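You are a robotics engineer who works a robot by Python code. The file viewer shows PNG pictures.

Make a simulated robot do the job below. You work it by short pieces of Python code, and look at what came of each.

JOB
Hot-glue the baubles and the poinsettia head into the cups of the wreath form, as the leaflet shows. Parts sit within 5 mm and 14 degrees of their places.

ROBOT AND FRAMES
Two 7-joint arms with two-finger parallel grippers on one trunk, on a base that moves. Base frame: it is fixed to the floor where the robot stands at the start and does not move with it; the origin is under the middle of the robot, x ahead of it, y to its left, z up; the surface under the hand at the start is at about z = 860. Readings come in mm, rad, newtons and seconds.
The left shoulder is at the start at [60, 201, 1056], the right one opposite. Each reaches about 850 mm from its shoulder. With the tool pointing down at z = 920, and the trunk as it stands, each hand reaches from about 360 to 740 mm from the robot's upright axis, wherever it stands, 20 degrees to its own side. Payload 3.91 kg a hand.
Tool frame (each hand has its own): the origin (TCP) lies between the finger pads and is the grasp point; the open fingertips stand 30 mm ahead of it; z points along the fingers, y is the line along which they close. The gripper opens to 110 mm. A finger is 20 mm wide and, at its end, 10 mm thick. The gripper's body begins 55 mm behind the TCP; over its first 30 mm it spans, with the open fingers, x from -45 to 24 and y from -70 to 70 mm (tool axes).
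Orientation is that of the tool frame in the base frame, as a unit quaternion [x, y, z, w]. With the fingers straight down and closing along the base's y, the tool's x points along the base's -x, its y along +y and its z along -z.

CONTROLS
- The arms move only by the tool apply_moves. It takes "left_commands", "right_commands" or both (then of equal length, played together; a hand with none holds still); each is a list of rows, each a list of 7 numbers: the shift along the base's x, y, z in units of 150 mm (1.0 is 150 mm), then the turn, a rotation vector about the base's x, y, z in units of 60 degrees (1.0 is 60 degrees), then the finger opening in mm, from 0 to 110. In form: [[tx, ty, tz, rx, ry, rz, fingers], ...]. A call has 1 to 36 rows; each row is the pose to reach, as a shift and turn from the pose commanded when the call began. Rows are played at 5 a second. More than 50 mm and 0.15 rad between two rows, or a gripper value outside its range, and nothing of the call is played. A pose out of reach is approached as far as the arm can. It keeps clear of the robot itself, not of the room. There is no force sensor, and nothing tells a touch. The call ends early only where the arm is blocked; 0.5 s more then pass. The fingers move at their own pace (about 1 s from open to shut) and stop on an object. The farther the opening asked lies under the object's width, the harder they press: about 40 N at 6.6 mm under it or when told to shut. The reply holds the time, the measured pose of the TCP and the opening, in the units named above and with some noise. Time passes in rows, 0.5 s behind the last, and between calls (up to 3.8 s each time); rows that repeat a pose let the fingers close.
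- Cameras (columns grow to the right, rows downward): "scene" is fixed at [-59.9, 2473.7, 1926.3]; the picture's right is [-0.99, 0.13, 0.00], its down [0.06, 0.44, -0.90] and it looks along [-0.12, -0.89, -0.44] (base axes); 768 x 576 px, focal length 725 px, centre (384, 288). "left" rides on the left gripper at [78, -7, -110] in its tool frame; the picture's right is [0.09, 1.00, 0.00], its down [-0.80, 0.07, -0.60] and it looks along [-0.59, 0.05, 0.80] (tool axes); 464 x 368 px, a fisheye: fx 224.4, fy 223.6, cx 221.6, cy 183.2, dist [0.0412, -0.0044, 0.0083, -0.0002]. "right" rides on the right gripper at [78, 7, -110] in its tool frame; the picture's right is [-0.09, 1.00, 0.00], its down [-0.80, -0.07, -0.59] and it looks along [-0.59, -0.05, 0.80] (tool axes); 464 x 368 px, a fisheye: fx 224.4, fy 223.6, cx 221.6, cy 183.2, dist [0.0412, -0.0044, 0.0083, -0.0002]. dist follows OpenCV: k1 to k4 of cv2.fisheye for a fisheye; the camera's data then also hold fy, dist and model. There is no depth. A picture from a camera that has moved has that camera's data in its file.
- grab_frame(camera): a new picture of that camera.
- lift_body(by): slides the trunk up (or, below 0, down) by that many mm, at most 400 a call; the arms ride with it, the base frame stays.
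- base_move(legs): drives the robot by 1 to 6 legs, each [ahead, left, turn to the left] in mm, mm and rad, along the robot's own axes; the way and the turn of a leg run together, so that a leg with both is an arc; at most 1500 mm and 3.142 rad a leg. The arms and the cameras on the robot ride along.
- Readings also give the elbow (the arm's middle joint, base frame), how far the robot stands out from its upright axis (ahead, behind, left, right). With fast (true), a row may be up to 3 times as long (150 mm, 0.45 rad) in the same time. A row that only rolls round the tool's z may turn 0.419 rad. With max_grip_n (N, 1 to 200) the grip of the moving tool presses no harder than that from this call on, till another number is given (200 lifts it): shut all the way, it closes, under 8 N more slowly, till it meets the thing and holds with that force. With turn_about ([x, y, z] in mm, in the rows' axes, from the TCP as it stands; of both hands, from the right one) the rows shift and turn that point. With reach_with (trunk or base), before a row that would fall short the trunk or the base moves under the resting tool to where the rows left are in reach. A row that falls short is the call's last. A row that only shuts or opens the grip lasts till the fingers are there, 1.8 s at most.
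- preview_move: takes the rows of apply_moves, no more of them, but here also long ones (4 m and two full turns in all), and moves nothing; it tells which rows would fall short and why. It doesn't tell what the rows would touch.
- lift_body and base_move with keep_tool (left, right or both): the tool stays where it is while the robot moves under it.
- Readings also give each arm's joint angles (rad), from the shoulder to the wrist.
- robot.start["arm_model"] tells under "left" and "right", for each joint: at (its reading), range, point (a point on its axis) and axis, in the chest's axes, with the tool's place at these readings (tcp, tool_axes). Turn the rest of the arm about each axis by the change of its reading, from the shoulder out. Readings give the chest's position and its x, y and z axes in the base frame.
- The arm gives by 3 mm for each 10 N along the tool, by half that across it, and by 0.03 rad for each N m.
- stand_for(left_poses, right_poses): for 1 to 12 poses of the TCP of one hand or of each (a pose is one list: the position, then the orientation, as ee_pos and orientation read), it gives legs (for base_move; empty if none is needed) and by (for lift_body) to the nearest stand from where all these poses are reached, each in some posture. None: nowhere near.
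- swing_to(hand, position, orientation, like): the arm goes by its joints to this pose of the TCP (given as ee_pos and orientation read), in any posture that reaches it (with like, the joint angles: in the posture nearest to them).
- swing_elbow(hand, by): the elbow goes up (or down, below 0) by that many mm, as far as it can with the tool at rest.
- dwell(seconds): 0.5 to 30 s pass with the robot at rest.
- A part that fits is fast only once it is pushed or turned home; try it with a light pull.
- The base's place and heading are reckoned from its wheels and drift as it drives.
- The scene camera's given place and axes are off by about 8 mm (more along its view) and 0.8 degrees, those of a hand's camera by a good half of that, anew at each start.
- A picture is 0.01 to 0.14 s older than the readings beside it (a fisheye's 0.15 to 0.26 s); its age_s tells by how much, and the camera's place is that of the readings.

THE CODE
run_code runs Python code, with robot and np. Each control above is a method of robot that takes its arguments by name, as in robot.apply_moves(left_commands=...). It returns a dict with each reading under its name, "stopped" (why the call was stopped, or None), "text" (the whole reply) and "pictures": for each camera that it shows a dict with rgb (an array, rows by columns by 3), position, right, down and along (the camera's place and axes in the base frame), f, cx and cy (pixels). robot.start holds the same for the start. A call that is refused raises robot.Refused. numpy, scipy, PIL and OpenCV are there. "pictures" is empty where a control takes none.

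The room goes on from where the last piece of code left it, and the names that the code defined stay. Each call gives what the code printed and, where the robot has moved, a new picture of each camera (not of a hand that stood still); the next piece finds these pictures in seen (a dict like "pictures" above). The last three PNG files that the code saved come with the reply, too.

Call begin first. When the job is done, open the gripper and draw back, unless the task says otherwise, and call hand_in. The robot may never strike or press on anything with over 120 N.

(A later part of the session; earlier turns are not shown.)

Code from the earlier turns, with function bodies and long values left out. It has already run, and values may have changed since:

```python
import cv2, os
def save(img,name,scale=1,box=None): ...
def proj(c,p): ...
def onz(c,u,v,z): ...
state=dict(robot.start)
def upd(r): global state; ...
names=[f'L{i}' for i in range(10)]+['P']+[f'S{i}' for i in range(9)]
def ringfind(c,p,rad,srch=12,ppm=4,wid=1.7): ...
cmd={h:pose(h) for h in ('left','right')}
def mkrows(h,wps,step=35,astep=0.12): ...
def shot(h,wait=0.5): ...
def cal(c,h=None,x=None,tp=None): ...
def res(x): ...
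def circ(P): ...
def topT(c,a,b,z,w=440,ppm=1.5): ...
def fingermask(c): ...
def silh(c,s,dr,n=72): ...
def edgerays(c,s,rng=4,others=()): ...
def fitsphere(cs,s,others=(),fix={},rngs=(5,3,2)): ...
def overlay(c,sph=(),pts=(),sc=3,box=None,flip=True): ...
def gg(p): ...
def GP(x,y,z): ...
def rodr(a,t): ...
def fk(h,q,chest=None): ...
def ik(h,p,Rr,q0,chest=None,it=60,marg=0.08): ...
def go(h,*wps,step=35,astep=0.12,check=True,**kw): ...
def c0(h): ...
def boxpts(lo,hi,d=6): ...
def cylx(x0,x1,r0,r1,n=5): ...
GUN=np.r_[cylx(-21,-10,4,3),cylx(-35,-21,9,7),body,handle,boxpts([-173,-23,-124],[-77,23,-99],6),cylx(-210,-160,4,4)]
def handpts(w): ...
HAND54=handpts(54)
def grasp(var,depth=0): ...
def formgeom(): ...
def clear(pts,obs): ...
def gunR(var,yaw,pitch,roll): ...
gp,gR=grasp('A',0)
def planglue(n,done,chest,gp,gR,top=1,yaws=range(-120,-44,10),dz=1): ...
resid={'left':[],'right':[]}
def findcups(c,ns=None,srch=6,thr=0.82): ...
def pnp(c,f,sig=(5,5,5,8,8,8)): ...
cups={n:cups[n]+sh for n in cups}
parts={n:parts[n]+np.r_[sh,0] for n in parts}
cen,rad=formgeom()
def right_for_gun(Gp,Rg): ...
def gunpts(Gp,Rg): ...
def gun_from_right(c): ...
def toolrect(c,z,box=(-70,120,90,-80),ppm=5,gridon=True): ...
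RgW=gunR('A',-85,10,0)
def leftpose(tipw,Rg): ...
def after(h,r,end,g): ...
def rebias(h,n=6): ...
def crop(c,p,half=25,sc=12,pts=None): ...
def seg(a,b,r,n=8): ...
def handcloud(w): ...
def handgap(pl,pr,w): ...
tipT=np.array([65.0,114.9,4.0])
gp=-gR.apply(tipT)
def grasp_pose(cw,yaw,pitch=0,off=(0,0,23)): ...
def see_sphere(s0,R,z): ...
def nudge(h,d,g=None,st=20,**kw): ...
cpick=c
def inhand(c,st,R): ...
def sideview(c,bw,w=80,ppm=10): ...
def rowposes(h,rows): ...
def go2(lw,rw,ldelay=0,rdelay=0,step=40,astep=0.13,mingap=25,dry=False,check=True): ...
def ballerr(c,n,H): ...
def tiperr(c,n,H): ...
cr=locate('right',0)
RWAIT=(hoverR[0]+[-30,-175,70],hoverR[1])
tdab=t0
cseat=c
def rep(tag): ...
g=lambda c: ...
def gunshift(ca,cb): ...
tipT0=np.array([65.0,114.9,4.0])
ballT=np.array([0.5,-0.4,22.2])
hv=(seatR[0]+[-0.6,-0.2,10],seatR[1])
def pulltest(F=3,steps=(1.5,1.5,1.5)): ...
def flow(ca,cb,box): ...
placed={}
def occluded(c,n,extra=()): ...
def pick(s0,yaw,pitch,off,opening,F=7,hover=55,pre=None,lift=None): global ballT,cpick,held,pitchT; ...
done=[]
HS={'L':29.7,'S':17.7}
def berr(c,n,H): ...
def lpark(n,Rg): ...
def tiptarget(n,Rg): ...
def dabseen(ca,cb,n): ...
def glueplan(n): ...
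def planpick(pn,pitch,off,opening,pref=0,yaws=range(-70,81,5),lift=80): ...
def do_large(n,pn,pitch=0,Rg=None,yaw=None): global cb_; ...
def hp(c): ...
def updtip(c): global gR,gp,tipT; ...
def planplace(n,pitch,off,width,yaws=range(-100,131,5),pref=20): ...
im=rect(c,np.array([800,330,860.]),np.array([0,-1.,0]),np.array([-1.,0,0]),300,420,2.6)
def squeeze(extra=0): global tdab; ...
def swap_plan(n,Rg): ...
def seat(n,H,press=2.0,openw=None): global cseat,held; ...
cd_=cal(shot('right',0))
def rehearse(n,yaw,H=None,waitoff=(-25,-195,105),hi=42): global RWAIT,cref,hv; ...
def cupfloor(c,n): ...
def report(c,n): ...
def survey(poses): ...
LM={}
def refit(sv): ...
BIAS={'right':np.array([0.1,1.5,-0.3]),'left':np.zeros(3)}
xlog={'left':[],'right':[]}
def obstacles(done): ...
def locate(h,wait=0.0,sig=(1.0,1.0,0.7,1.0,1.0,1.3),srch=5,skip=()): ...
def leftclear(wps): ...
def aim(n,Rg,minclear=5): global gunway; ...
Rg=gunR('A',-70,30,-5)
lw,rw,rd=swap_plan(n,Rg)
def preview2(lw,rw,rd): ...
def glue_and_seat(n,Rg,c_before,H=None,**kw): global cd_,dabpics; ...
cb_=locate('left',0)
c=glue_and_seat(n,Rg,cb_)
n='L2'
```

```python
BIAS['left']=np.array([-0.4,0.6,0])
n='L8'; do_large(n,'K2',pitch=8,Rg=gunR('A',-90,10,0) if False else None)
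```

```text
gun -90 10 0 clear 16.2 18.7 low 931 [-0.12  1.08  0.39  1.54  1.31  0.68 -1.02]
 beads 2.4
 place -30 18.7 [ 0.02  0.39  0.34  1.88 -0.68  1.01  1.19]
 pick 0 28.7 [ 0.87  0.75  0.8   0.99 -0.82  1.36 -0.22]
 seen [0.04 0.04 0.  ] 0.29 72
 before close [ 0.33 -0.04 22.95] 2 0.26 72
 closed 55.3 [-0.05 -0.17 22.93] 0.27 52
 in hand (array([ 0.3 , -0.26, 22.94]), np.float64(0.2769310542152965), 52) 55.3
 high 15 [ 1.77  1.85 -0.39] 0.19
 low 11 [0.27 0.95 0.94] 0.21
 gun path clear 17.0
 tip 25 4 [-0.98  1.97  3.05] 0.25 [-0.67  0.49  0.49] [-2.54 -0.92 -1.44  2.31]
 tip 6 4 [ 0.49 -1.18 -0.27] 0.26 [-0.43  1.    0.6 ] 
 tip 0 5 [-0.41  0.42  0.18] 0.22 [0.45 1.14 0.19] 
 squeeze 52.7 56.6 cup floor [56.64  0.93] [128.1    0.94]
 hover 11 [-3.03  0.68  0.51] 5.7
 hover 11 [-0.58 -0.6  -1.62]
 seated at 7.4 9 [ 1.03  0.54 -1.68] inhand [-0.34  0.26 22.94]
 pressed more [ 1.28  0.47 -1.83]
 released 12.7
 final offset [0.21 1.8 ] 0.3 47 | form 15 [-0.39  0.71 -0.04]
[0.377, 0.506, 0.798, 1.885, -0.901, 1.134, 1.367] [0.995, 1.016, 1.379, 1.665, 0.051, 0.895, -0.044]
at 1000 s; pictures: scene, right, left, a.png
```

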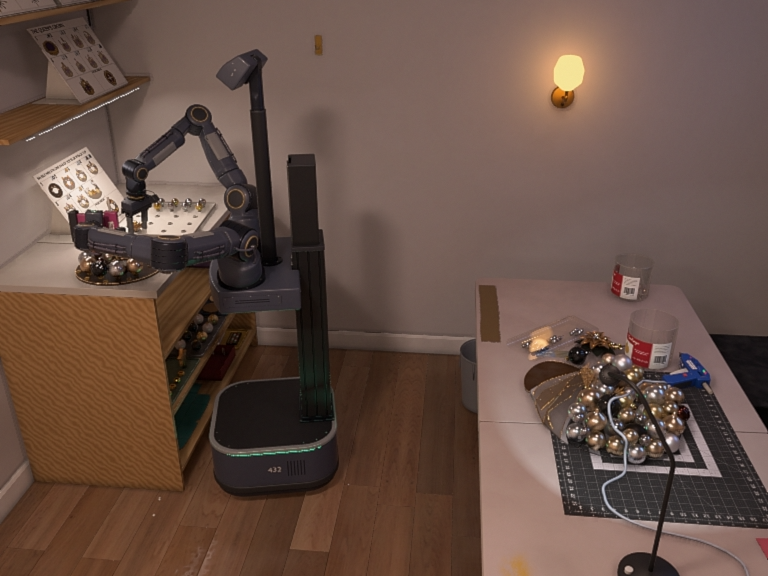

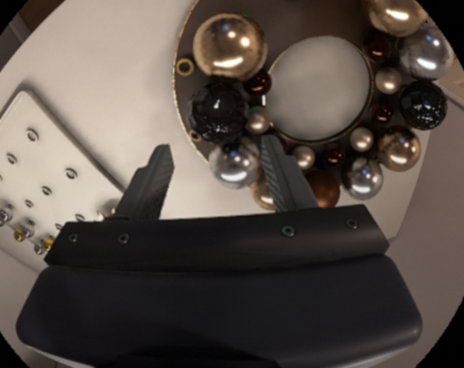

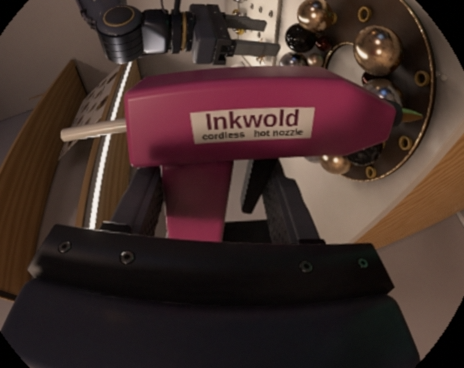

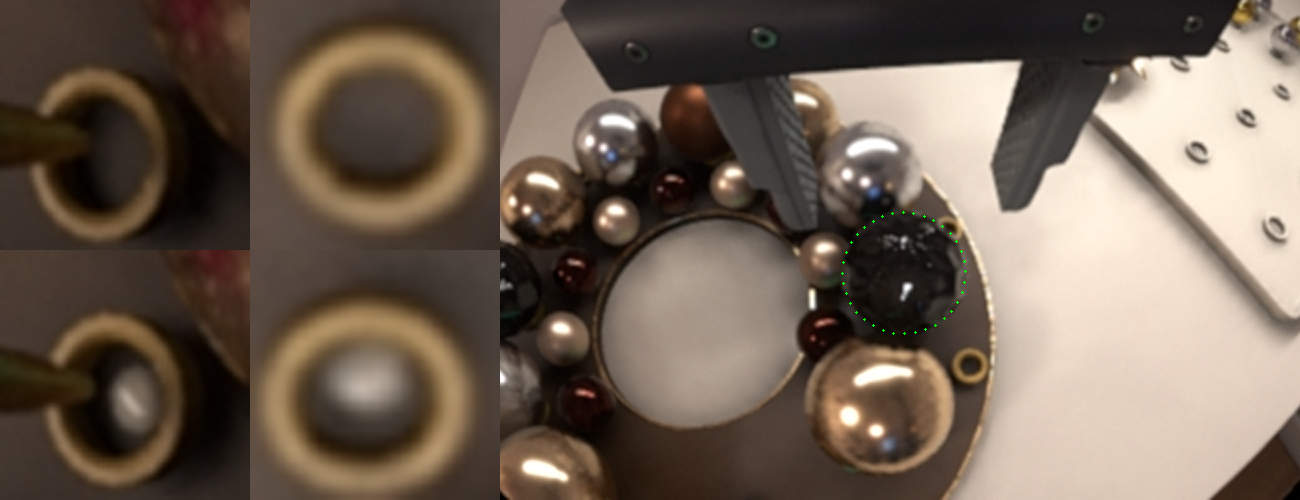

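```python
go2([leftpose([560,340,975],RgW)],[(cmd['right'][0]+[0,0,50],None)])
sv=survey([(-40,5,290),(0,0,300),(0,20,290),(45,15,290),(90,10,290),(90,-10,300),(45,-5,300)])
old={m:LM[m].copy() for m in LM}; refit(sv)
for m in('L2','L8'): LM[m][3]=27.5
def handpts(w):
    return np.r_[boxpts([-10,w/2,12],[10,w/2+11,30],2),boxpts([-10,-w/2-11,12],[10,-w/2,30],2),boxpts([-10.5,w/2,-55],[10.5,w/2+18,12],3),boxpts([-10.5,-w/2-18,-55],[10.5,-w/2,12],3),
      boxpts([-45,-70,-85],[24,70,-55],7),boxpts([-48,-75,-150],[40,75,-85],10),boxpts([24,-28,-135],[100,28,-85],10),boxpts([-48,-48,-250],[48,48,-150],12)]
SP={'S0':('s1',1,0),'S2':('s2',1,0),'S4':('s3',1,0),'S6':('s4',1,0),'S8':('s5',-1,12),'S1':('g1',1,0),'S3':('g3',1,0),'S5':('g2',1,0),'S7':('g4',-1,20)}
def smallcfg(n):
    pn,sg,pitch=SP[n]; al=np.degrees(np.arctan2(rad[n][1],rad[n][0])); yaw=al if sg>0 else (al+360)%360-180
    return pn,yaw,pitch,np.array([sg*(6.5 if pitch==0 else 5.8),0,24.])
for m in SP:
    pn,yaw,pitch,off=smallcfg(m); p,Rr=grasp_pose(cups[m]+[0,0,17.8],yaw,pitch,off); H=handpts(36); H=H[H[:,2]>-70]
    print(m,round(yaw),[round(clear(Rr.apply(H)+p+[0,0,dz],obstacles(done)),1) for dz in (0,10,20)],'ball',round(clear((cups[m]+[0,0,29.7])[None],obstacles(done))-15,1),ik('right',p+[0,0,88],Rr,[0,0.8,0.4,1.2,-0.7,1.3,0.6]),planpick(pn,pitch,off,42,pref=-20,yaws=range(-80,61,5),lift=85))
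```

```text
18 [-0.06  0.55  0.17 -0.13 -0.22 -1.46] 0.14
18 [-0.72  0.07  0.12 -0.08 -0.03 -0.26] 0.17
18 [ 0.76  0.08  0.09  0.21  0.15 -0.59] 0.17
19 [ 0.19  0.42 -0.59  0.32 -0.14 -1.72] 0.12
18 [-0.05 -0.28 -0.52  0.46  0.27 -1.03] 0.26
19 [-0.52  0.01 -0.36  0.36  0.09 -3.21] 0.24
18 [-0.13  0.15 -0.32  0.45  0.02 -1.41] 0.24
b0 [ 0.1  -0.17  1.08] 12.51 0.16 451
b1 [-0.37 -0.15  0.27] 13.86 0.03 485
b2 [ 0.31  0.38 -0.7 ] 12.67 0.18 405
b3 [-0.03  0.07  0.13] 13.96 0.03 502
b4 [ 0.51  0.33 -3.48] 12.76 0.21 308
b5 [0.03 0.14 0.29] 13.87 0.03 487
b6 [-0.08  0.23 -0.55] 13.08 0.16 414
b7 [-0.19  0.12  1.18] 13.87 0.15 442
b8 [ 0.45 -0.21  1.16] 12.62 0.15 416
L0 [-0.94  0.85 29.38] 27.63 0.21 410
L3 [-0.05 -0.36 29.7 ] 27.49 0.15 362
L6 [-0.16 -0.33 29.28] 27.41 0.19 411
L9 [-0.21  0.17 30.62] 27.58 0.2 405
L1 [-0.45  0.49 29.68] 27.58 0.2 344
L4 [-0.05  0.15 30.92] 27.12 0.14 402
L7 [-0.9   0.08 31.14] 27.26 0.2 378
L5 [-0.4   0.29 29.81] 27.48 0.17 394
L2 [ 0.45  0.21 29.26] 26.56 0.16 303
L8 [ 0.68  1.45 29.57] 26.95 0.25 347
S0 112 [np.float64(2.7), np.float64(3.2), np.float64(3.3)] ball 2.8 (array([-0.18,  0.94,  0.81,  1.44, -0.87,  1.39, -0.77]), np.float64(6.0509353336031636e-05)) (15, np.float64(10.631158362185044), array([ 1.4 ,  0.59,  0.9 ,  1.16, -0.75,  1.39, -0.83]))
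S2 50 [np.float64(3.3), np.float64(3.8), np.float64(3.9)] ball 3.0 (array([-0.28,  1.16,  0.57,  0.76, -0.8 ,  1.55, -0.16]), np.float64(0.0003859136731816726)) (15, np.float64(10.196714847528467), array([ 1.2 ,  0.74,  0.88,  0.91, -0.85,  1.51, -0.81]))
S4 -12 [np.float64(4.0), np.float64(4.5), np.float64(4.5)] ball 3.5 (array([-0.11,  1.07,  0.38,  0.71, -0.66,  1.53,  0.6 ]), np.float64(0.00043669675427948586)) (-35, np.float64(10.989289525862395), array([ 1.47,  0.54,  0.69,  1.1 , -0.56,  1.34, -0.23]))
S6 -74 [np.float64(3.1), np.float64(3.6), np.float64(3.7)] ball 2.7 (array([ 0.05,  0.62,  0.19,  1.37, -0.49,  1.23,  1.59]), np.float64(0.00045391552464755586)) (-35, np.float64(10.910921954153407), array([ 1.29,  0.67,  0.7 ,  0.88, -0.67,  1.46, -0.16]))
S8 44 [np.float64(5.0), np.float64(2.9), np.float64(2.1)] ball 3.2 (array([ 0.49,  0.21,  0.7 ,  2.07, -0.49,  0.85, -0.28]), np.float64(0.0002801644591873089)) (5, np.float64(7.977048721145215), array([ 1.1 ,  0.92,  0.88,  0.45, -0.8 ,  1.52, -0.88]))
S1 81 [np.float64(3.5), np.float64(4.0), np.float64(4.0)] ball 3.5 (array([-0.26,  1.06,  0.68,  1.09, -0.85,  1.47, -0.45]), np.float64(9.550730402941054e-05)) (15, np.float64(9.626765818078917), array([ 1.59,  0.45,  0.88,  1.36, -0.61,  1.27, -0.94]))
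S3 19 [np.float64(3.8), np.float64(4.3), np.float64(4.3)] ball 3.2 (array([-0.22,  1.18,  0.47,  0.59, -0.74,  1.59,  0.17]), np.float64(0.00011185984198247788)) (-35, np.float64(10.85895973137222), array([ 1.09,  0.85,  0.69,  0.54, -0.77,  1.6 , -0.17]))
S5 -43 [np.float64(3.4), np.float64(3.9), np.float64(4.0)] ball 3.4 (array([ 0.01,  0.86,  0.29,  1.02, -0.57,  1.39,  1.09]), np.float64(9.957388391760468e-06)) (15, np.float64(10.010149767187006), array([ 0.96,  0.91,  0.83,  0.52, -0.94,  1.64, -0.88]))
S7 75 [np.float64(5.7), np.float64(2.4), np.float64(1.6)] ball 2.6 (array([ 0.79,  0.48,  0.9 ,  1.76, -0.46,  1.02, -1.05]), np.float64(4.847946774429625e-05)) (-20, np.float64(23.449744807132497), array([ 1.04,  0.93,  0.83,  0.5 , -0.81,  1.3 , -0.38]))
at 1016 s; pictures: scene, right, left
```

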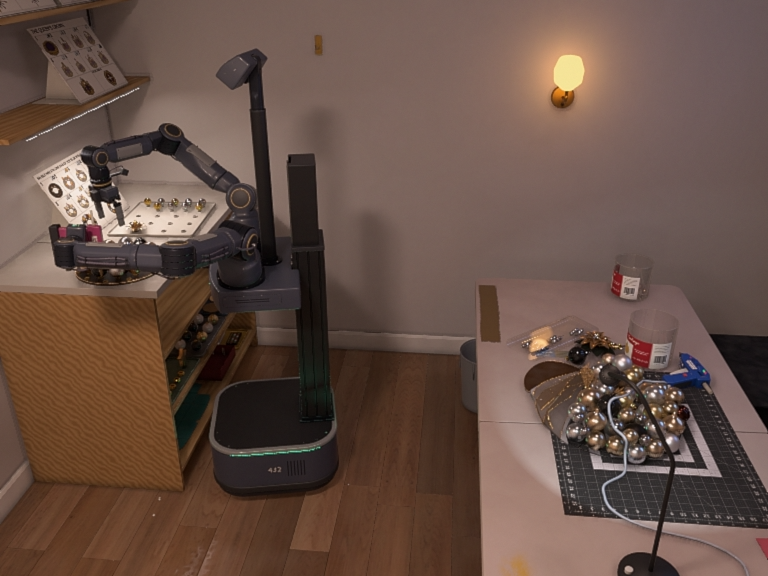

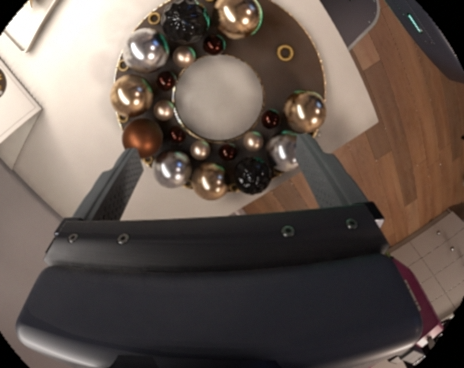

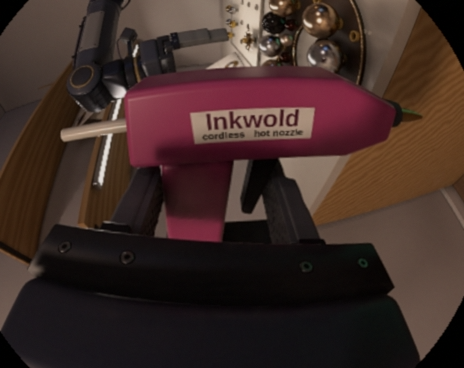

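```python
for i in (0,2,4,6,8): LM[f'b{i}']=old[f'b{i}']
def planglue(n,done,chest,gp,gR,top=1,yaws=range(-130,-39,10),dz=0):
    hand=gR.apply(HAND54)+gp; obs_=obstacles(done); out=[]
    for yaw in yaws:
        for pitch in range(-15,31,5):
            for roll in range(-25,26,5):
                Rg=gunR('A',yaw,pitch,roll); o=cups[n]+[0,0,dz]
                W=Rg.apply(GUN)+o; H=Rg.apply(hand)+o
                low=min(H[:,2].min(),W[GUN[:,0]<-60,2].min())
                if low<882: continue
                W=W[W[:,2]<950]; H=H[H[:,2]<955]
                cg=clear(W,obs_); ch=clear(H,obs_) if len(H) else 30
                tilt=np.degrees(np.arccos(min(1,-Rg.apply([1,0,0])[2])))
                sc=min(cg,11,ch-4)-0.12*tilt-0.03*abs(yaw+85)-0.04*abs(pitch-12)
                out.append((sc,yaw,pitch,roll,cg,ch,tilt,low))
    out.sort(reverse=True); res_=[]
    for o in out:
        Rg=gunR('A',*o[1:4]); p=cups[n]+Rg.apply(gp)
        q,e=ik('left',p,Rg*gR,[0.5,1.1,1.2,1.4,0,1,0],chest,100,0.15)
        q2,e2=ik('left',p+[0,0,80],Rg*gR,q,chest,100,0.15)
        if max(e,e2)<2e-3 and q[3]>0.6 and abs(q[5])>0.3:
            res_.append((o,q))
            if len(res_)>=top: break
    return res_
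dd=list(done); GPL={}
for m in ['S0','S2','S4','S6','S8','S1','S3','S5','S7']:
    o,q=planglue(m,dd,np.array(state['chest position']),gp,gR)[0]; GPL[m]=o[1:4]; print(m,np.round(o,1),q); dd.append(m)
n='S0'; pn,yaw,pitch,off=smallcfg(n)
def pick_small(n):
    pn,yaw,pitch,off=smallcfg(n); pyaw,cp,q=planpick(pn,pitch,off,42,pref=0,yaws=range(-80,61,5),lift=85); print(' pick',pyaw,round(cp,1),q); assert cp>6
    s0=np.r_[parts[pn][:2],886.4,15.2]; p,Rr=grasp_pose(s0,pyaw,pitch,off)
    c=pick(s0,pyaw,pitch,off,42,hover=50,pre=[(p+[-30,60,95],Rr,42)],lift=lambda p:[(p+[0,0,45],None,None,20),(p+[-15,30,88],None)]); parts.pop(pn); return c
c=pick_small(n)
save(overlay(cpick,[np.r_[cpick['tp'][0]+cpick['tp'][1].apply(ballT),15.2]],sc=5,box=(150,90,290,200)),'a.png')
```

```text
S0 [   6.3 -110.   -10.     0.     9.1   22.    10.   888.6] [ 0.75  1.51  1.23  1.31  0.06  1.35 -0.32]
S2 [  7.3 -90.  -10.  -10.   10.   51.4  14.1 883.4] [ 0.49  1.59  1.23  0.75  0.12  1.3  -0.19]
S4 [  8.3 -70.   15.  -10.   12.3  22.9  18.  919.3] [ 0.14  1.44  0.96  0.86 -0.02  0.57  0.16]
S6 [  7.9 -50.   15.    5.   11.   17.9  15.8 927.4] [-0.11  1.22  0.71  1.51  0.13 -0.43  0.21]
S8 [   8.5 -100.    15.     5.    12.3   17.1   15.8  927.7] [ 0.18  1.35  1.05  1.6  -0.11  0.41 -0.08]
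S1 [  6.4 -60.  -10.   -5.    9.4  51.3  11.2 887.1] [ 1.1   1.6   1.37  1.76  0.07  0.38 -0.44]
S3 [  7.5 -60.   10.  -20.   12.8  31.3  22.3 898.1] [0.43 1.4  1.04 1.11 0.09 0.41 0.15]
S5 [  7.9 -80.   20.  -10.   13.2  18.5  22.3 916.2] [-0.08  1.49  0.88  0.67 -0.06  0.72  0.23]
S7 [  7.9 -90.   20.   10.   11.8  17.   22.3 922.3] [-0.01  1.33  0.93  1.4  -0.16  0.32  0.02]
 pick 15 10.6 [ 1.4   0.59  0.9   1.16 -0.75  1.39 -0.83]
 seen [0.68 0.7  0.  ] 0.27 72
 before close [ 6.52 -0.69 24.19] 1 0.12 72
 closed 30.8 [ 5.83 -0.08 24.45] 0.44 42
 in hand (array([ 6.63, -0.25, 24.32]), np.float64(0.2996254929485396), 42) 30.8
at 1030 s; pictures: scene, right, a.png
```

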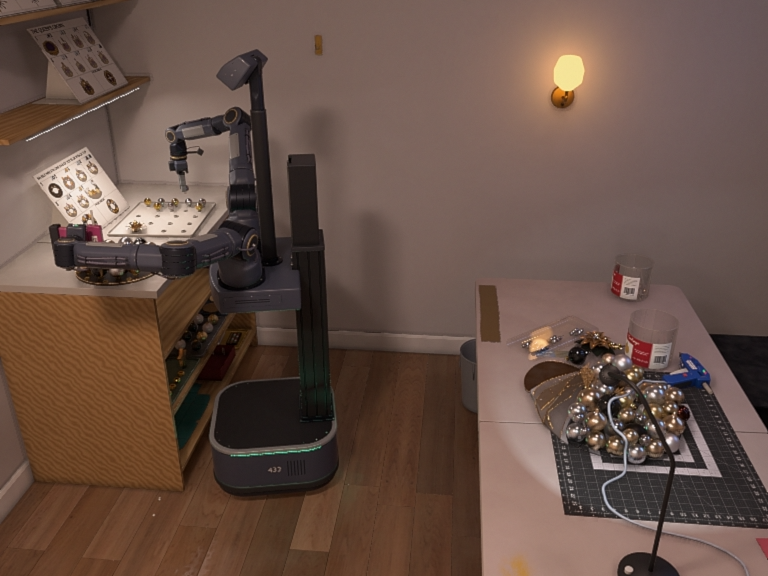

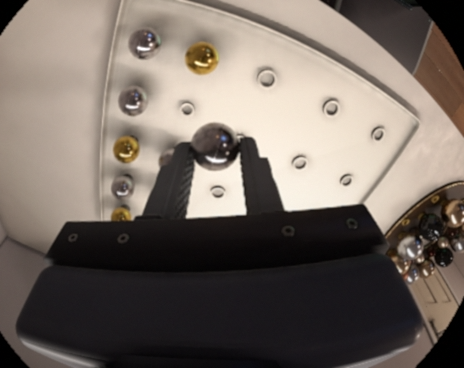

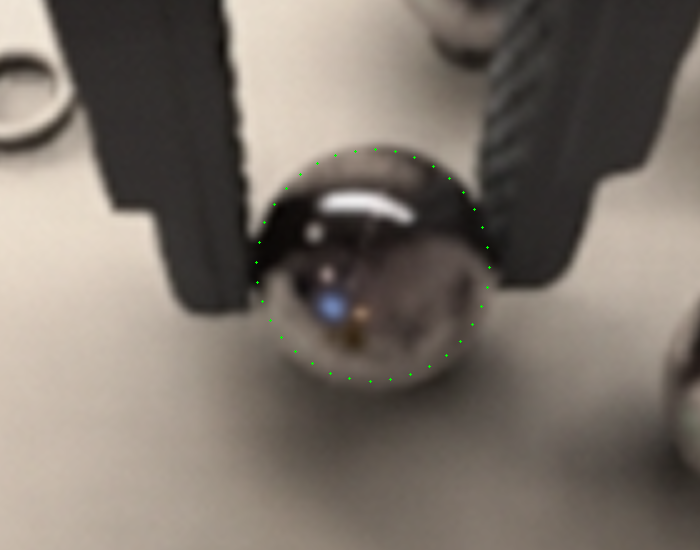

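```python
held=15.6; print(inhand(c,ballT,15.6))
go2([leftpose([560,230,975],RgW)],[grasp_pose([470,-200,1010],70,0,ballT)])
cl=cal(shot('left'))
bw=cl['tp'][0]+cl['tp'][1].apply([82,-15,105]); print(bw)
go2(None,[grasp_pose(bw,112,0,ballT)])
cl=cal(shot('left')); cr=cal(shot('right',0))
bw=cr['tp'][0]+cr['tp'][1].apply(ballT); print(bw,cl['position'],inhand(cr,ballT,15.6))
im=sideview(cl,bw,60,12); save(im,'a.png')
```

```text
(array([ 6.31, -0.34, 24.32]), np.float64(0.09966995512648857), 41)
[ 530.52  101.2  1081.73]
Traceback (most recent call last):
  File "code86", line 6, in <module>
    go2(None,[grasp_pose(bw,112,0,ballT)])
    ~~~^^^^^^^^^^^^^^^^^^^^^^^^^^^^^^^^^^^
  File "code49", line 13, in go2
    if min(gaps)<mingap: raise RuntimeError('hands too close %s'%np.round(gaps))
                         ^^^^^^^^^^^^^^^^^^^^^^^^^^^^^^^^^^^^^^^^^^^^^^^^^^^^^^^
RuntimeError: hands too close [297. 260. 220. 177. 134.  94.  55.  17.]
at 1033 s; pictures: scene, right, left
```

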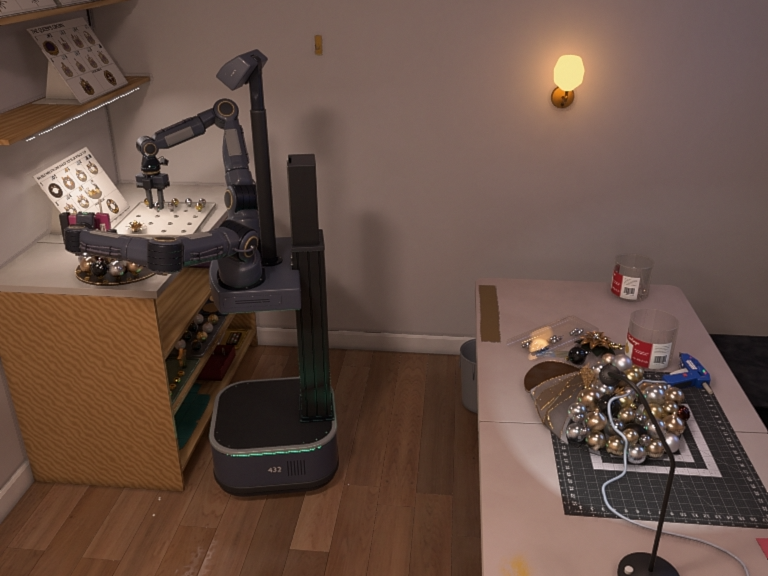

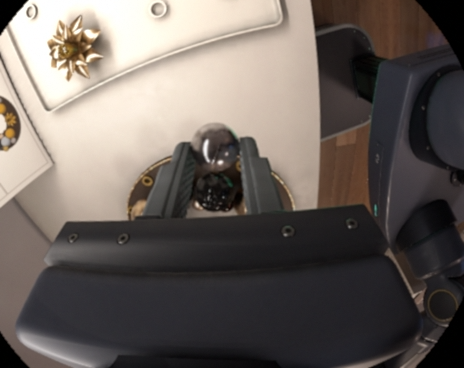

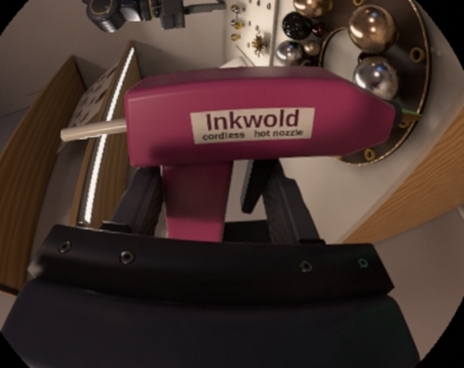

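```python
bw=cl['tp'][0]+cl['tp'][1].apply([84,-15,125])
go2(None,[grasp_pose(bw,95,0,ballT)])
cl=cal(shot('left')); cr=cal(shot('right',0))
bw=cr['tp'][0]+cr['tp'][1].apply(ballT); print(bw,cl['position'],inhand(cr,ballT,15.6))
im=sideview(cl,bw,70,10); save(im,'a.png')
```

```text
[ 530.93   83.65 1080.52] [ 520.91  302.92 1106.19] (array([ 5.88, -0.16, 24.32]), np.float64(0.4700554341749186), 41)
at 1036 s; pictures: scene, right, a.png
```

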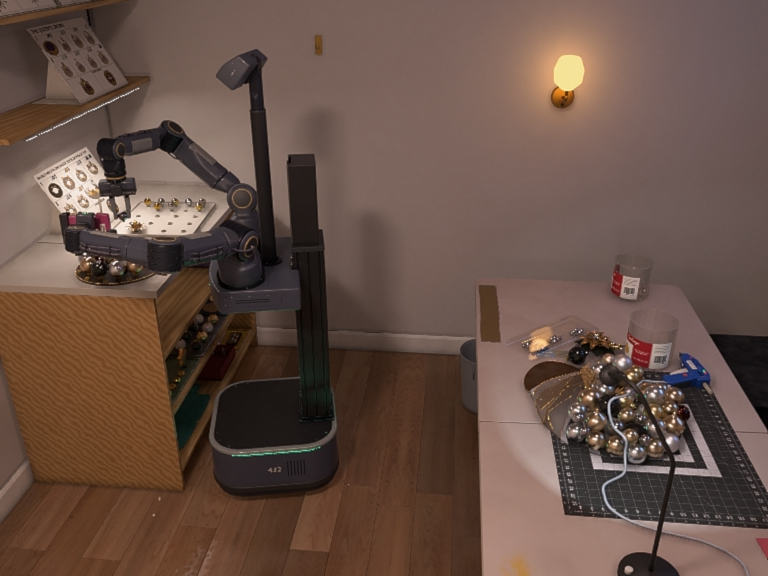

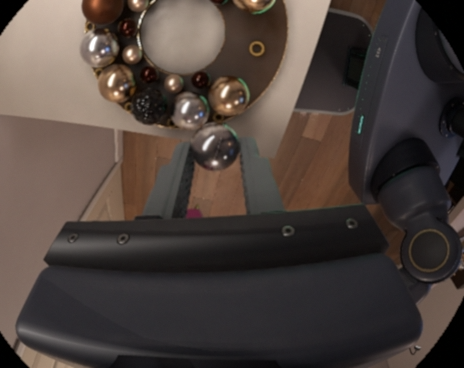

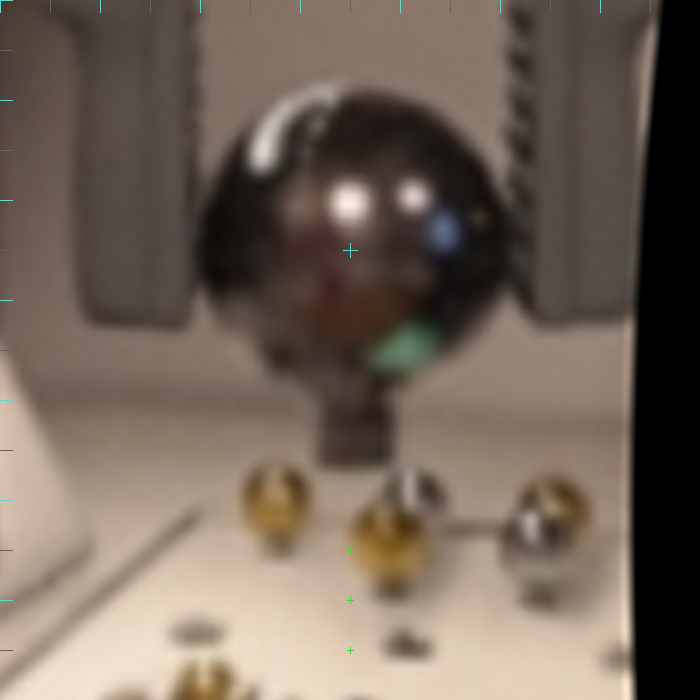

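```python
def rehearse_small(n,yaw,H=17.7):
    global hv,RWAIT,cref,topP,lookP
    p,Rr=grasp_pose(cups[n]+[0,0,H],yaw,pitchT,ballT); o=rad[n]
    RWAIT=(np.array([min(p[0]-25,600),p[1]-195,p[2]+98]),Rr)
    go2([lpark(n,RgW)],[RWAIT])
    go2(None,[(p+o*5+[0,0,88],Rr),(p+o*5+[0,0,62],Rr)])
    c=locate('right',0.5); e=berr(c,n,H+62)-o*5; print(' high',c['n'],e,round(c['e'],2)); assert np.linalg.norm(e)<6 and c['n']>2
    go('right',(cmd['right'][0]-e*0.8+[0,0,-24],None,None,12),check=False)
    cref=locate('right',0.5); e=berr(cref,n,H+38)-o*5; print(' look',cref['n'],e,round(cref['e'],2),list(cref['f_'])); assert np.linalg.norm(e)<4
    lookP=(cmd['right'][0]-e*0.6,Rr); topP=(lookP[0]+[0,0,50],Rr); hv=lookP
    go('right',(topP[0],None,None,25),RWAIT,check=False)
def glue_and_seat_small(n,Rg,c_before,H=17.7,delay=0,lift=True):
    global dabpics,cd_,held,cseat
    o=rad[n]; lw=swap_lw(n,Rg); rw=[topP,(lookP[0],None,None,26),(None,None),(None,None)]
    for rd in range(0,8):
        k,gaps=go2(lw,rw,rdelay=rd,step=48,dry=True)
        if gaps.min()>45: break
    assert gaps.min()>45,gaps
    t=preview2(lw,rw,rd); assert 'every row is in reach' in t,t
    w1,w2,ims=squeeze(0); dabpics=[c_before]+ims
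    go2(lw,rw,rdelay=rd,step=48,check=False)
    if delay: upd(robot.dwell(seconds=delay))
    cd_=locate('right',0); b0,b1=cupfloor(cref,n),cupfloor(cd_,n); print(' squeeze',w1,w2,'cup floor',np.round(b0,2),np.round(b1,2))
    if b1[0]-b0[0]<12: raise RuntimeError('no dab seen')
    return seat_small(n,H,lift)
def swap_lw(n,Rg): return [(gunway[0][0]+(cmd['left'][0]-leftpose(tiptarget(n,Rg),Rg)[0]),None,None,30),gunway[1]+(None,48),(0.5*(lpark(n,Rg)[0]+gunway[1][0])+[0,0,10],Rg*gR),lpark(n,RgW)]
def seat_small(n,H=17.7,lift=True):
    global held,cseat
    o=rad[n]; e=berr(cd_,n,H+38)-o*5; print(' look',cd_['n'],e,round(state['time_s']-tdab,1)); assert np.linalg.norm(e)<6
    p=cmd['right'][0]-e*0.8
    go('right',(p+[0,0,-12],None),(p-o*2.5+[0,0,-29],None,None,9),(None,None),(None,None),check=False)
    for i in range(3):
        c=locate('right',0); e=berr(c,n,H+9)-o*0.4; print(' hover',c['n'],e,round(state['time_s']-tdab,1)); assert np.linalg.norm(e)<6
        if np.linalg.norm(e[:2])<1.0 or i==2: break
        go('right',(cmd['right'][0]-e*0.75,None),(None,None),(None,None),check=False)
    p=cmd['right'][0]-e*[0.5,0.5,0.7]
    go('right',(p+[0,0,-3.5],None),(p+[0,0,-9-1.6],None,None,4),(None,None),check=False); ts=state['time_s']-tdab
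    c=locate('right',0.5); e=berr(c,n,H); ih=inhand(c,ballT,held)[0]; print(' seated at',round(ts,1),c['n'],e,'inhand',ih,ballT); cseat=c
    if e[2]>1.8 or ih[0]-ballT[0]<-1.8: raise RuntimeError('not down')
    if e[2]<-1.2 or e[2]>0.8:
        nudge('right',[0,0,-1.2],check=False); c=locate('right',0.5); print(' pressed more',berr(c,n,H))
    upd(robot.dwell(seconds=2.5))
    nudge('right',[0,0,1.0],check=False)
    go('right',(None,None,38),(None,None,38),check=False); print(' released',round(state['time_s']-tdab,1)); held=None
    go('left',(None,None,0),max_grip_n=7,check=False)
    if lift: return liftoff_small(n,H)
def liftoff_small(n,H=17.7):
    o=rad[n]; p=cmd['right'][0]; go('right',(p+o*7+[0,0,2],None,None,4),(p+o*9+[0,0,30],None,None,14),(p+o*5+[0,0,62],None,None,25))
    if n not in done: done.append(n)
    c=locate('right',0.5)
    s,e,k=fitsphere([c],np.r_[cups[n]+[0,0,H],15.6],obstacles(done[:-1]),fix={2:cups[n][2]+H,3:15.6},rngs=(2.5,1.5)); placed[n]=s; print(' final offset',s[:2]-cups[n][:2],round(e,2),k,'| form',c['n'],c['x'][:3])
    go('right',(cmd['right'][0]+[0,0,30],None),check=False)
    return c
ballT=np.array([6.35,-0.25,24.3])
go2(None,[grasp_pose([510,-40,1010],105,0,ballT)])
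rehearse_small(n,yaw); Rg=gunR('A',*GPL[n]); cb_=aim(n,Rg)
print(state['left_joint angles'],state['left_elbow'])
save(np.hstack([cv2.resize(cb_['rgb'][88:138,404:454],None,fx=10,fy=10,interpolation=cv2.INTER_CUBIC),overlay(cref,LM.values(),[cups[n]],sc=2,box=(20,0,420,250))]),'a.png')
```

```text
high 6 [ 0.38  2.94 -0.97] 0.28
 look 4 [-0.3   1.29 -0.76] 0.29 []
 gun path clear 10.2
 tip 25 9 [-0.42  0.24  1.13] 0.29 [ 0.58  0.26 -0.04] [-2.64 -0.81 -1.56  2.56]
 tip 6 7 [-1.07  0.73  1.48] 0.28 [ 0.1  -0.24  0.11] 
 tip 0 6 [ 0.46  0.2  -0.45] 0.28 [ 0.17  0.21 -0.24] 
[0.763, 1.527, 1.251, 1.319, 0.031, 1.349, -0.302] [387.6, 510.0, 993.6]
at 1051 s; pictures: scene, right, left, a.png
```

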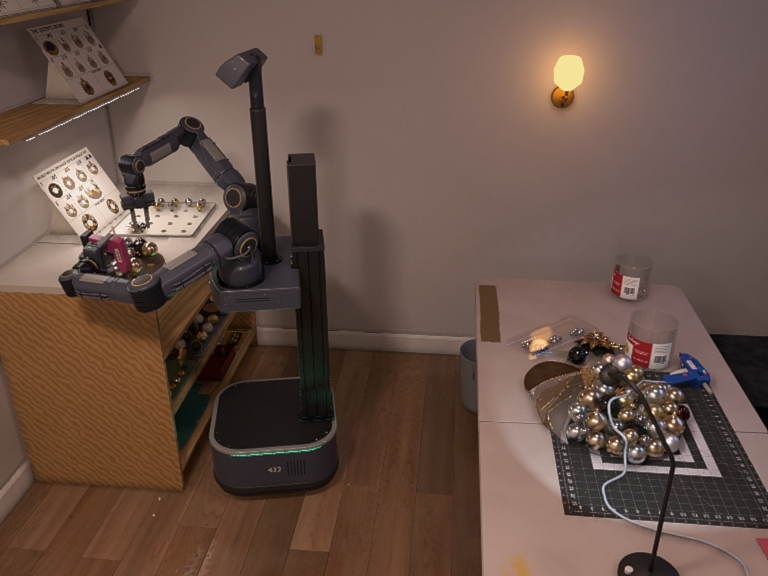

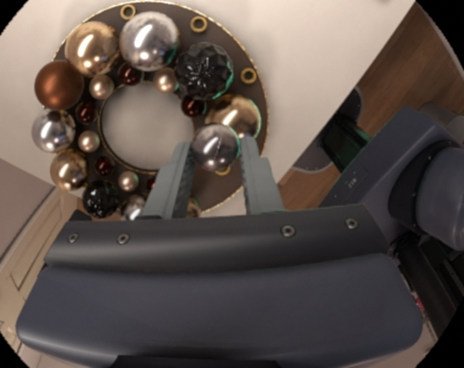

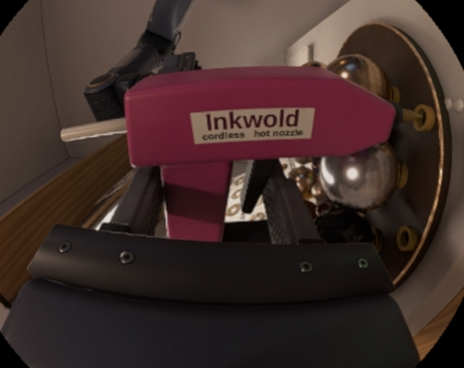

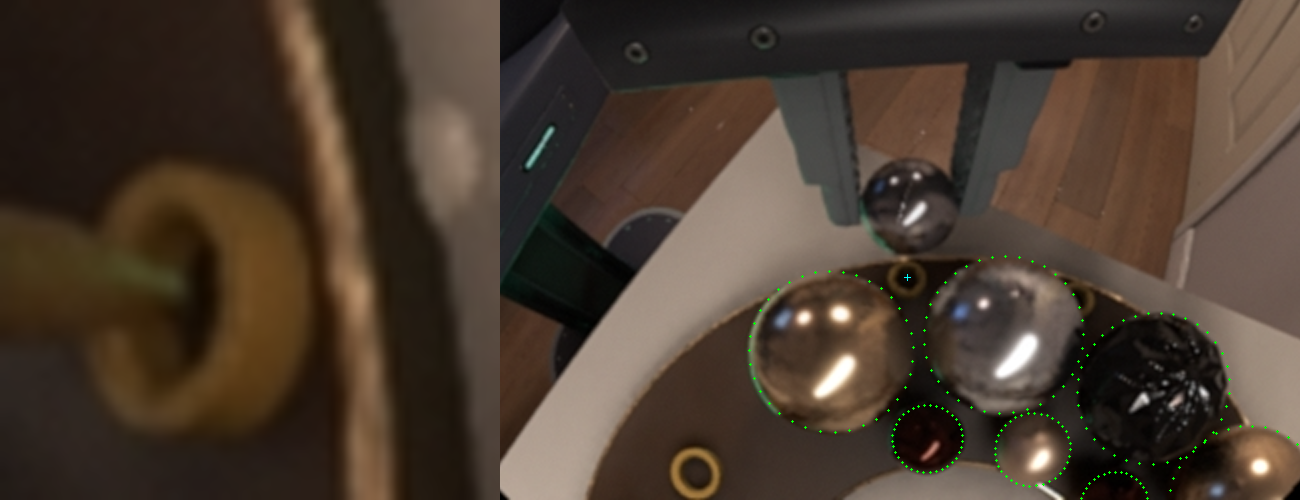

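```python
tw=cb_['tp'][0]+cb_['tp'][1].apply(tipT); print(tw-cups[n],proj(cb_,tw),proj(cb_,cups[n]),list(cb_['f_']))
ring=[cups[n]+[7*np.cos(a),7*np.sin(a),0] for a in np.linspace(0,6.28,12,endpoint=False)]
i1=crop(cb_,tw,20,14,[tw,cups[n]]+ring)[0]
print(occluded(cref,n),ringfind(cref,cups[n],7,4),cups[n])
i2=crop(cref,cups[n],20,14,ring)[0]
save(np.hstack([np.clip(i1*1.5,0,255).astype(np.uint8),np.clip(i2*1.5,0,255).astype(np.uint8)]),'a.png')
```

```text
[0.43 1.23 1.39] [420.75 117.76] [421.32 117.32] ['S1']
False (array([532.49, 138.69, 872.74]), 0.7509347796440125) [532.8  138.45 872.74]
at 1051 s; pictures: a.png
```

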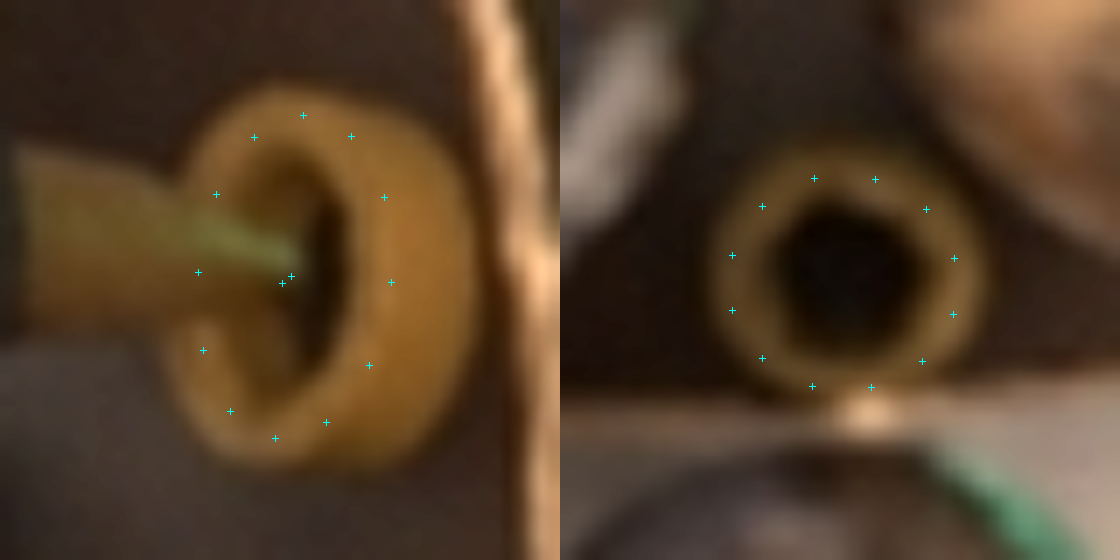

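```python
tipT0=tipT0+[0,0.6,0]
nudge('left',[-0.3,-1.2,1.0],check=False); cb_=locate('left',0.5)
def findcups(c,ns=None,srch=6,thr=0.82):
    out={}
    for m in (ns or names):
        q,sc=ringfind(c,cups[m],7 if m[0]=='S' else 9.3,srch)
        if sc>(0.72 if (m==n and c['h']=='right') else thr): out[m]=proj(c,q)
    return out
glue_and_seat_small(n,Rg,cb_,delay=4,lift=False)
for i in range(3): upd(robot.dwell(seconds=30))
c=locate('right',0); report(c,n)
```

```text
squeeze 52.6 56.8 cup floor [3.72 0.75] [24.77  0.76]
 look 5 [ 0.82  1.18 -2.21] 9.0
 hover 5 [-0.8   1.06  1.52] 10.1
 hover 6 [-0.42  0.26  0.38] 10.8
 seated at 12.0 5 [-0.19  0.13 -0.5 ] inhand [ 6.4   0.48 24.3 ] [ 6.35 -0.25 24.3 ]
 released 16.5
at 1160 s; pictures: scene, right, left, a.png
```

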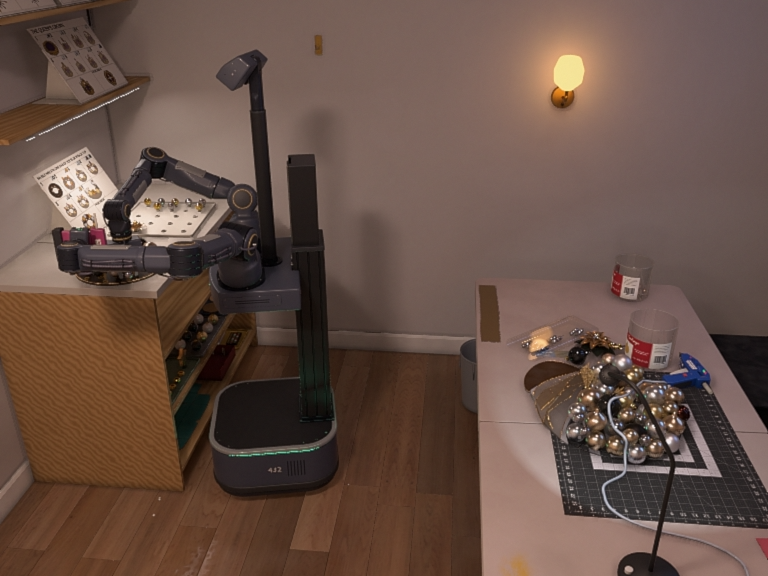

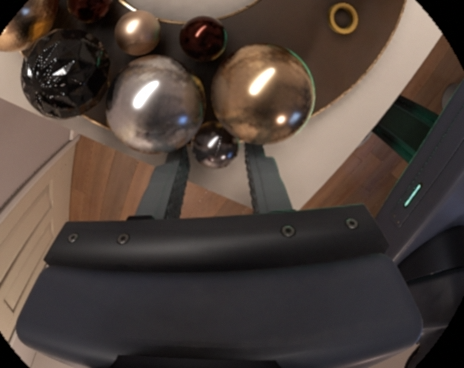

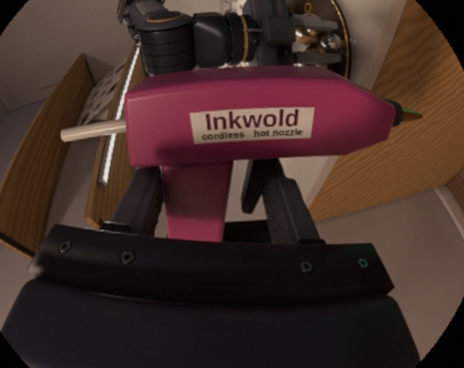

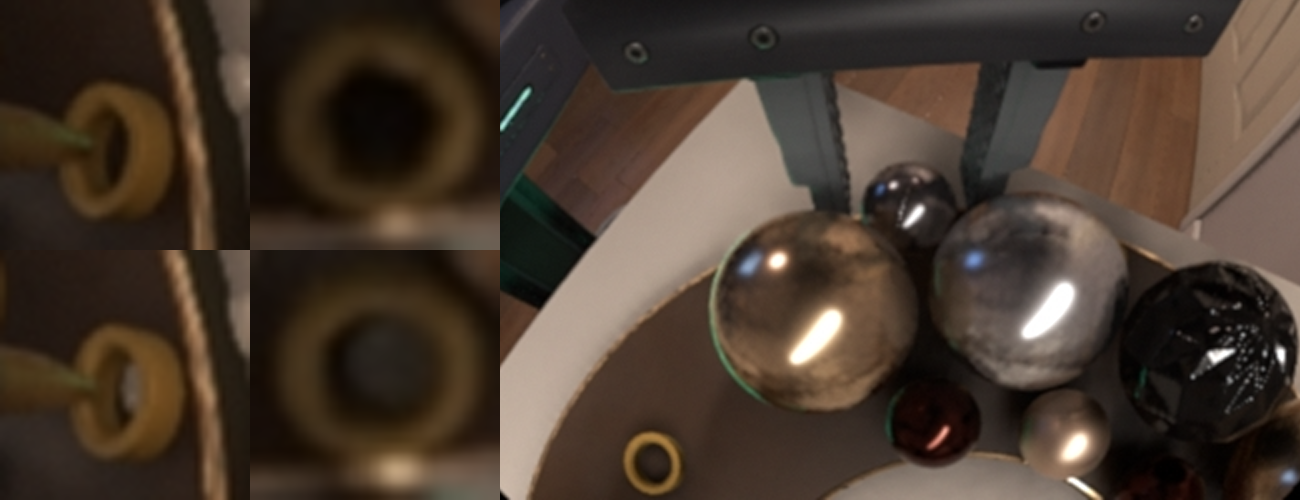

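```python
def flow(ca,cb,box):
    x0,y0,x1,y1=box; a=g(ca)[y0:y1,x0:x1].astype(np.float32); b=g(cb)[y0-4:y1+4,x0-4:x1+4].astype(np.float32)
    a=cv2.resize(a,None,fx=20,fy=20,interpolation=cv2.INTER_CUBIC); b=cv2.resize(b,None,fx=20,fy=20,interpolation=cv2.INTER_CUBIC)
    m=cv2.matchTemplate(b,a,cv2.TM_CCOEFF_NORMED); _,sc,_,l=cv2.minMaxLoc(m); return np.array(l)/20-4
BX={'rim L1':(84,112,110,134),'rim L0':(312,85,345,118),'bead':(120,12,162,52),'P':(326,5,362,38),'small':(200,135,232,168),'corner':(328,190,358,207),'edge':(420,30,450,55)}
def minitest(steps):
    go('right',(None,None,0),(None,None,0),(None,None,0),max_grip_n=2.5,check=False)
    ca=cal(shot('right')); print('grip',state['right_grip_width'],'z',ca['tp'][0][2]-cmd['right'][0][2])
    c_=cal(ca,tp=(ca['tp'][0]+[0,0,1],ca['tp'][1])); print('per mm',{k:np.round(proj(c_,p)-proj(ca,p),2).tolist() for k in BX for p in [onz(ca,(BX[k][0]+BX[k][2])/2,(BX[k][1]+BX[k][3])/2,866)]})
    for s_ in steps:
        nudge('right',[0,0,s_],check=False); cb=shot('right'); fl_={k:flow(ca,cb,b) for k,b in BX.items()}; print(s_,{k:np.round(v,2).tolist() for k,v in fl_.items()})
        if np.linalg.norm(fl_['corner'])>0.55: break
    go('right',(None,None,38),(None,None,38),check=False); cb=shot('right'); print('open',{k:np.round(flow(ca,cb,b),2).tolist() for k,b in BX.items()})
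z0=cmd['right'][0].copy()
nudge('right',[0,0,0.4],check=False)
minitest([0.7]*5)
```

```text
grip 31.0 z 0.11207692987181872
per mm {'rim L1': [0.55, -0.46], 'rim L0': [-0.54, -0.37], 'bead': [0.48, 0.01], 'P': [-0.68, 0.03], 'small': [0.02, -0.59], 'corner': [-0.38, -0.63], 'edge': [-0.86, -0.15]}
0.7 {'rim L1': [-0.1, -0.05], 'rim L0': [0.0, 0.0], 'bead': [0.0, 0.0], 'P': [0.0, 0.0], 'small': [0.0, 0.0], 'corner': [-0.25, 0.0], 'edge': [0.0, 0.0]}
0.7 {'rim L1': [-0.05, 0.0], 'rim L0': [0.05, 0.05], 'bead': [0.0, 0.35], 'P': [-0.1, 0.2], 'small': [0.0, -0.05], 'corner': [-0.55, -0.05], 'edge': [-0.35, -0.45]}
open {'rim L1': [1.2, -1.4], 'rim L0': [-0.95, -0.55], 'bead': [1.25, -0.25], 'P': [-0.8, 0.55], 'small': [0.05, -1.55], 'corner': [-1.5, 0.0], 'edge': [-0.45, -0.6]}
at 1166 s; pictures: scene
```

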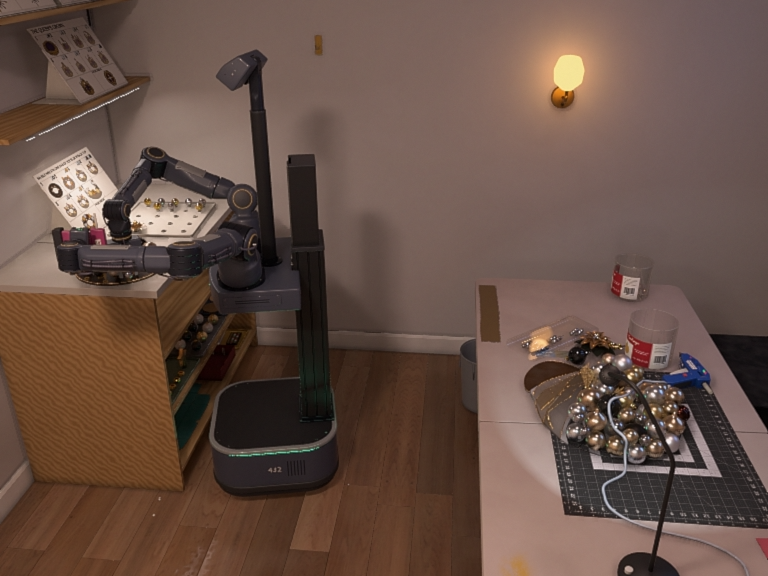

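```python
nudge('right',[0,0,-1.9],check=False)
c=cal(shot('right')); print(inhand(c,ballT,15.6))
minitest([0.7]*4)
```

```text
(array([ 7.1 , -0.24, 24.3 ]), np.float64(0.19651519995066558), 61)
grip 31.1 z -1.4486191662203964
per mm {'rim L1': [0.56, -0.47], 'rim L0': [-0.54, -0.38], 'bead': [0.49, 0.01], 'P': [-0.69, 0.03], 'small': [0.02, -0.6], 'corner': [-0.39, -0.64], 'edge': [-0.87, -0.16]}
0.7 {'rim L1': [0.0, -0.05], 'rim L0': [0.0, 0.0], 'bead': [0.05, -0.05], 'P': [0.0, 0.05], 'small': [0.0, 0.0], 'corner': [0.15, -0.1], 'edge': [0.0, 0.05]}
0.7 {'rim L1': [0.1, 0.0], 'rim L0': [0.0, 0.0], 'bead': [0.35, -0.4], 'P': [-0.1, 0.1], 'small': [0.0, 0.0], 'corner': [-0.15, -0.05], 'edge': [-0.3, -0.4]}
0.7 {'rim L1': [0.15, 0.15], 'rim L0': [-0.1, 0.0], 'bead': [0.2, 0.05], 'P': [-0.35, 0.05], 'small': [0.0, 0.0], 'corner': [-0.5, 0.0], 'edge': [-0.85, -1.1]}
0.7 {'rim L1': [0.1, 0.15], 'rim L0': [-0.15, 0.05], 'bead': [0.2, 0.1], 'P': [-0.4, 0.05], 'small': [0.0, -0.05], 'corner': [-0.35, 0.0], 'edge': [-0.85, -1.1]}
open {'rim L1': [2.45, -0.15], 'rim L0': [-2.35, -0.2], 'bead': [2.0, 1.2], 'P': [-2.45, 1.15], 'small': [0.35, -1.1], 'corner': [0.25, -1.45], 'edge': [-1.75, -2.4]}
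at 1175 s; pictures: scene
```

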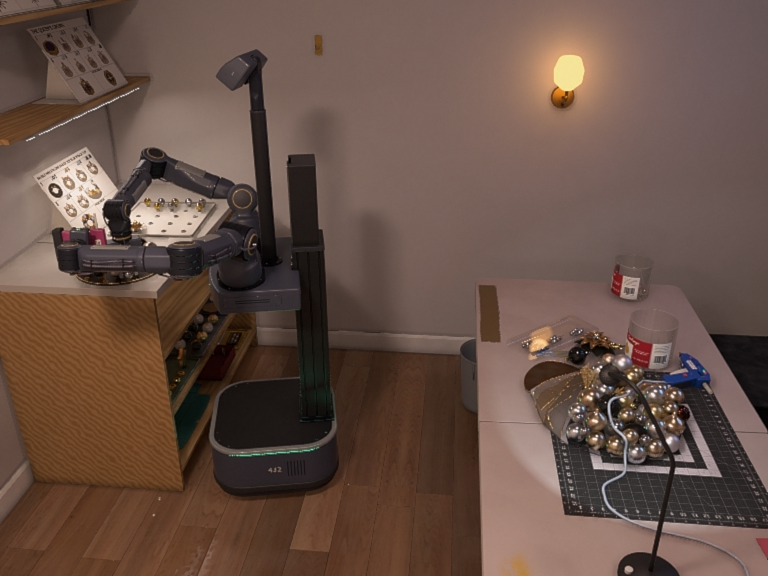

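```python
nudge('right',[0,0,-2.6],check=False)
c=cal(shot('right')); ih=inhand(c,ballT,15.6); print(ih,locate('right',0)['x'])
go('right',(None,None,0),(None,None,0),(None,None,0),max_grip_n=2.5,check=False)
ca=cal(shot('right')); print(state['right_grip_width'])
for s_ in (0.7,0.7,0.5):
    nudge('right',[0,0,s_],check=False); cb=shot('right'); fl_={k:flow(ca,cb,b) for k,b in BX.items()}; print(s_,{k:np.round(v,2).tolist() for k,v in fl_.items()})
    if np.linalg.norm(fl_['edge'])>0.35: break
go('right',(None,None,38),(None,None,38),check=False); cb=shot('right'); print('open',{k:np.round(flow(ca,cb,b),2).tolist() for k,b in BX.items()})
c=liftoff_small(n); report(c,n)
```

```text
(array([ 7.21, -0.2 , 24.3 ]), np.float64(0.21507406271621043), 57) [ 0.15 -0.96 -0.91  0.03  0.18 -0.69]
31.2
0.7 {'rim L1': [-0.05, 0.0], 'rim L0': [-0.5, 0.2], 'bead': [0.0, 0.0], 'P': [0.0, 0.0], 'small': [0.0, 0.0], 'corner': [1.05, -1.35], 'edge': [0.0, -0.05]}
0.7 {'rim L1': [-0.05, 0.05], 'rim L0': [-0.05, -0.1], 'bead': [0.2, -0.2], 'P': [-0.15, 0.0], 'small': [0.05, 0.0], 'corner': [-0.8, 0.05], 'edge': [-0.3, -0.4]}
open {'rim L1': [2.0, -0.15], 'rim L0': [0.0, -0.4], 'bead': [2.0, -0.25], 'P': [0.0, 0.2], 'small': [1.35, -0.9], 'corner': [0.4, -1.25], 'edge': [-0.45, -0.6]}
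 final offset [-0.32 -1.74] 0.42 47 | form 7 [-0.01 -0.93  0.02]
at 1185 s; pictures: scene, right, a.png
```

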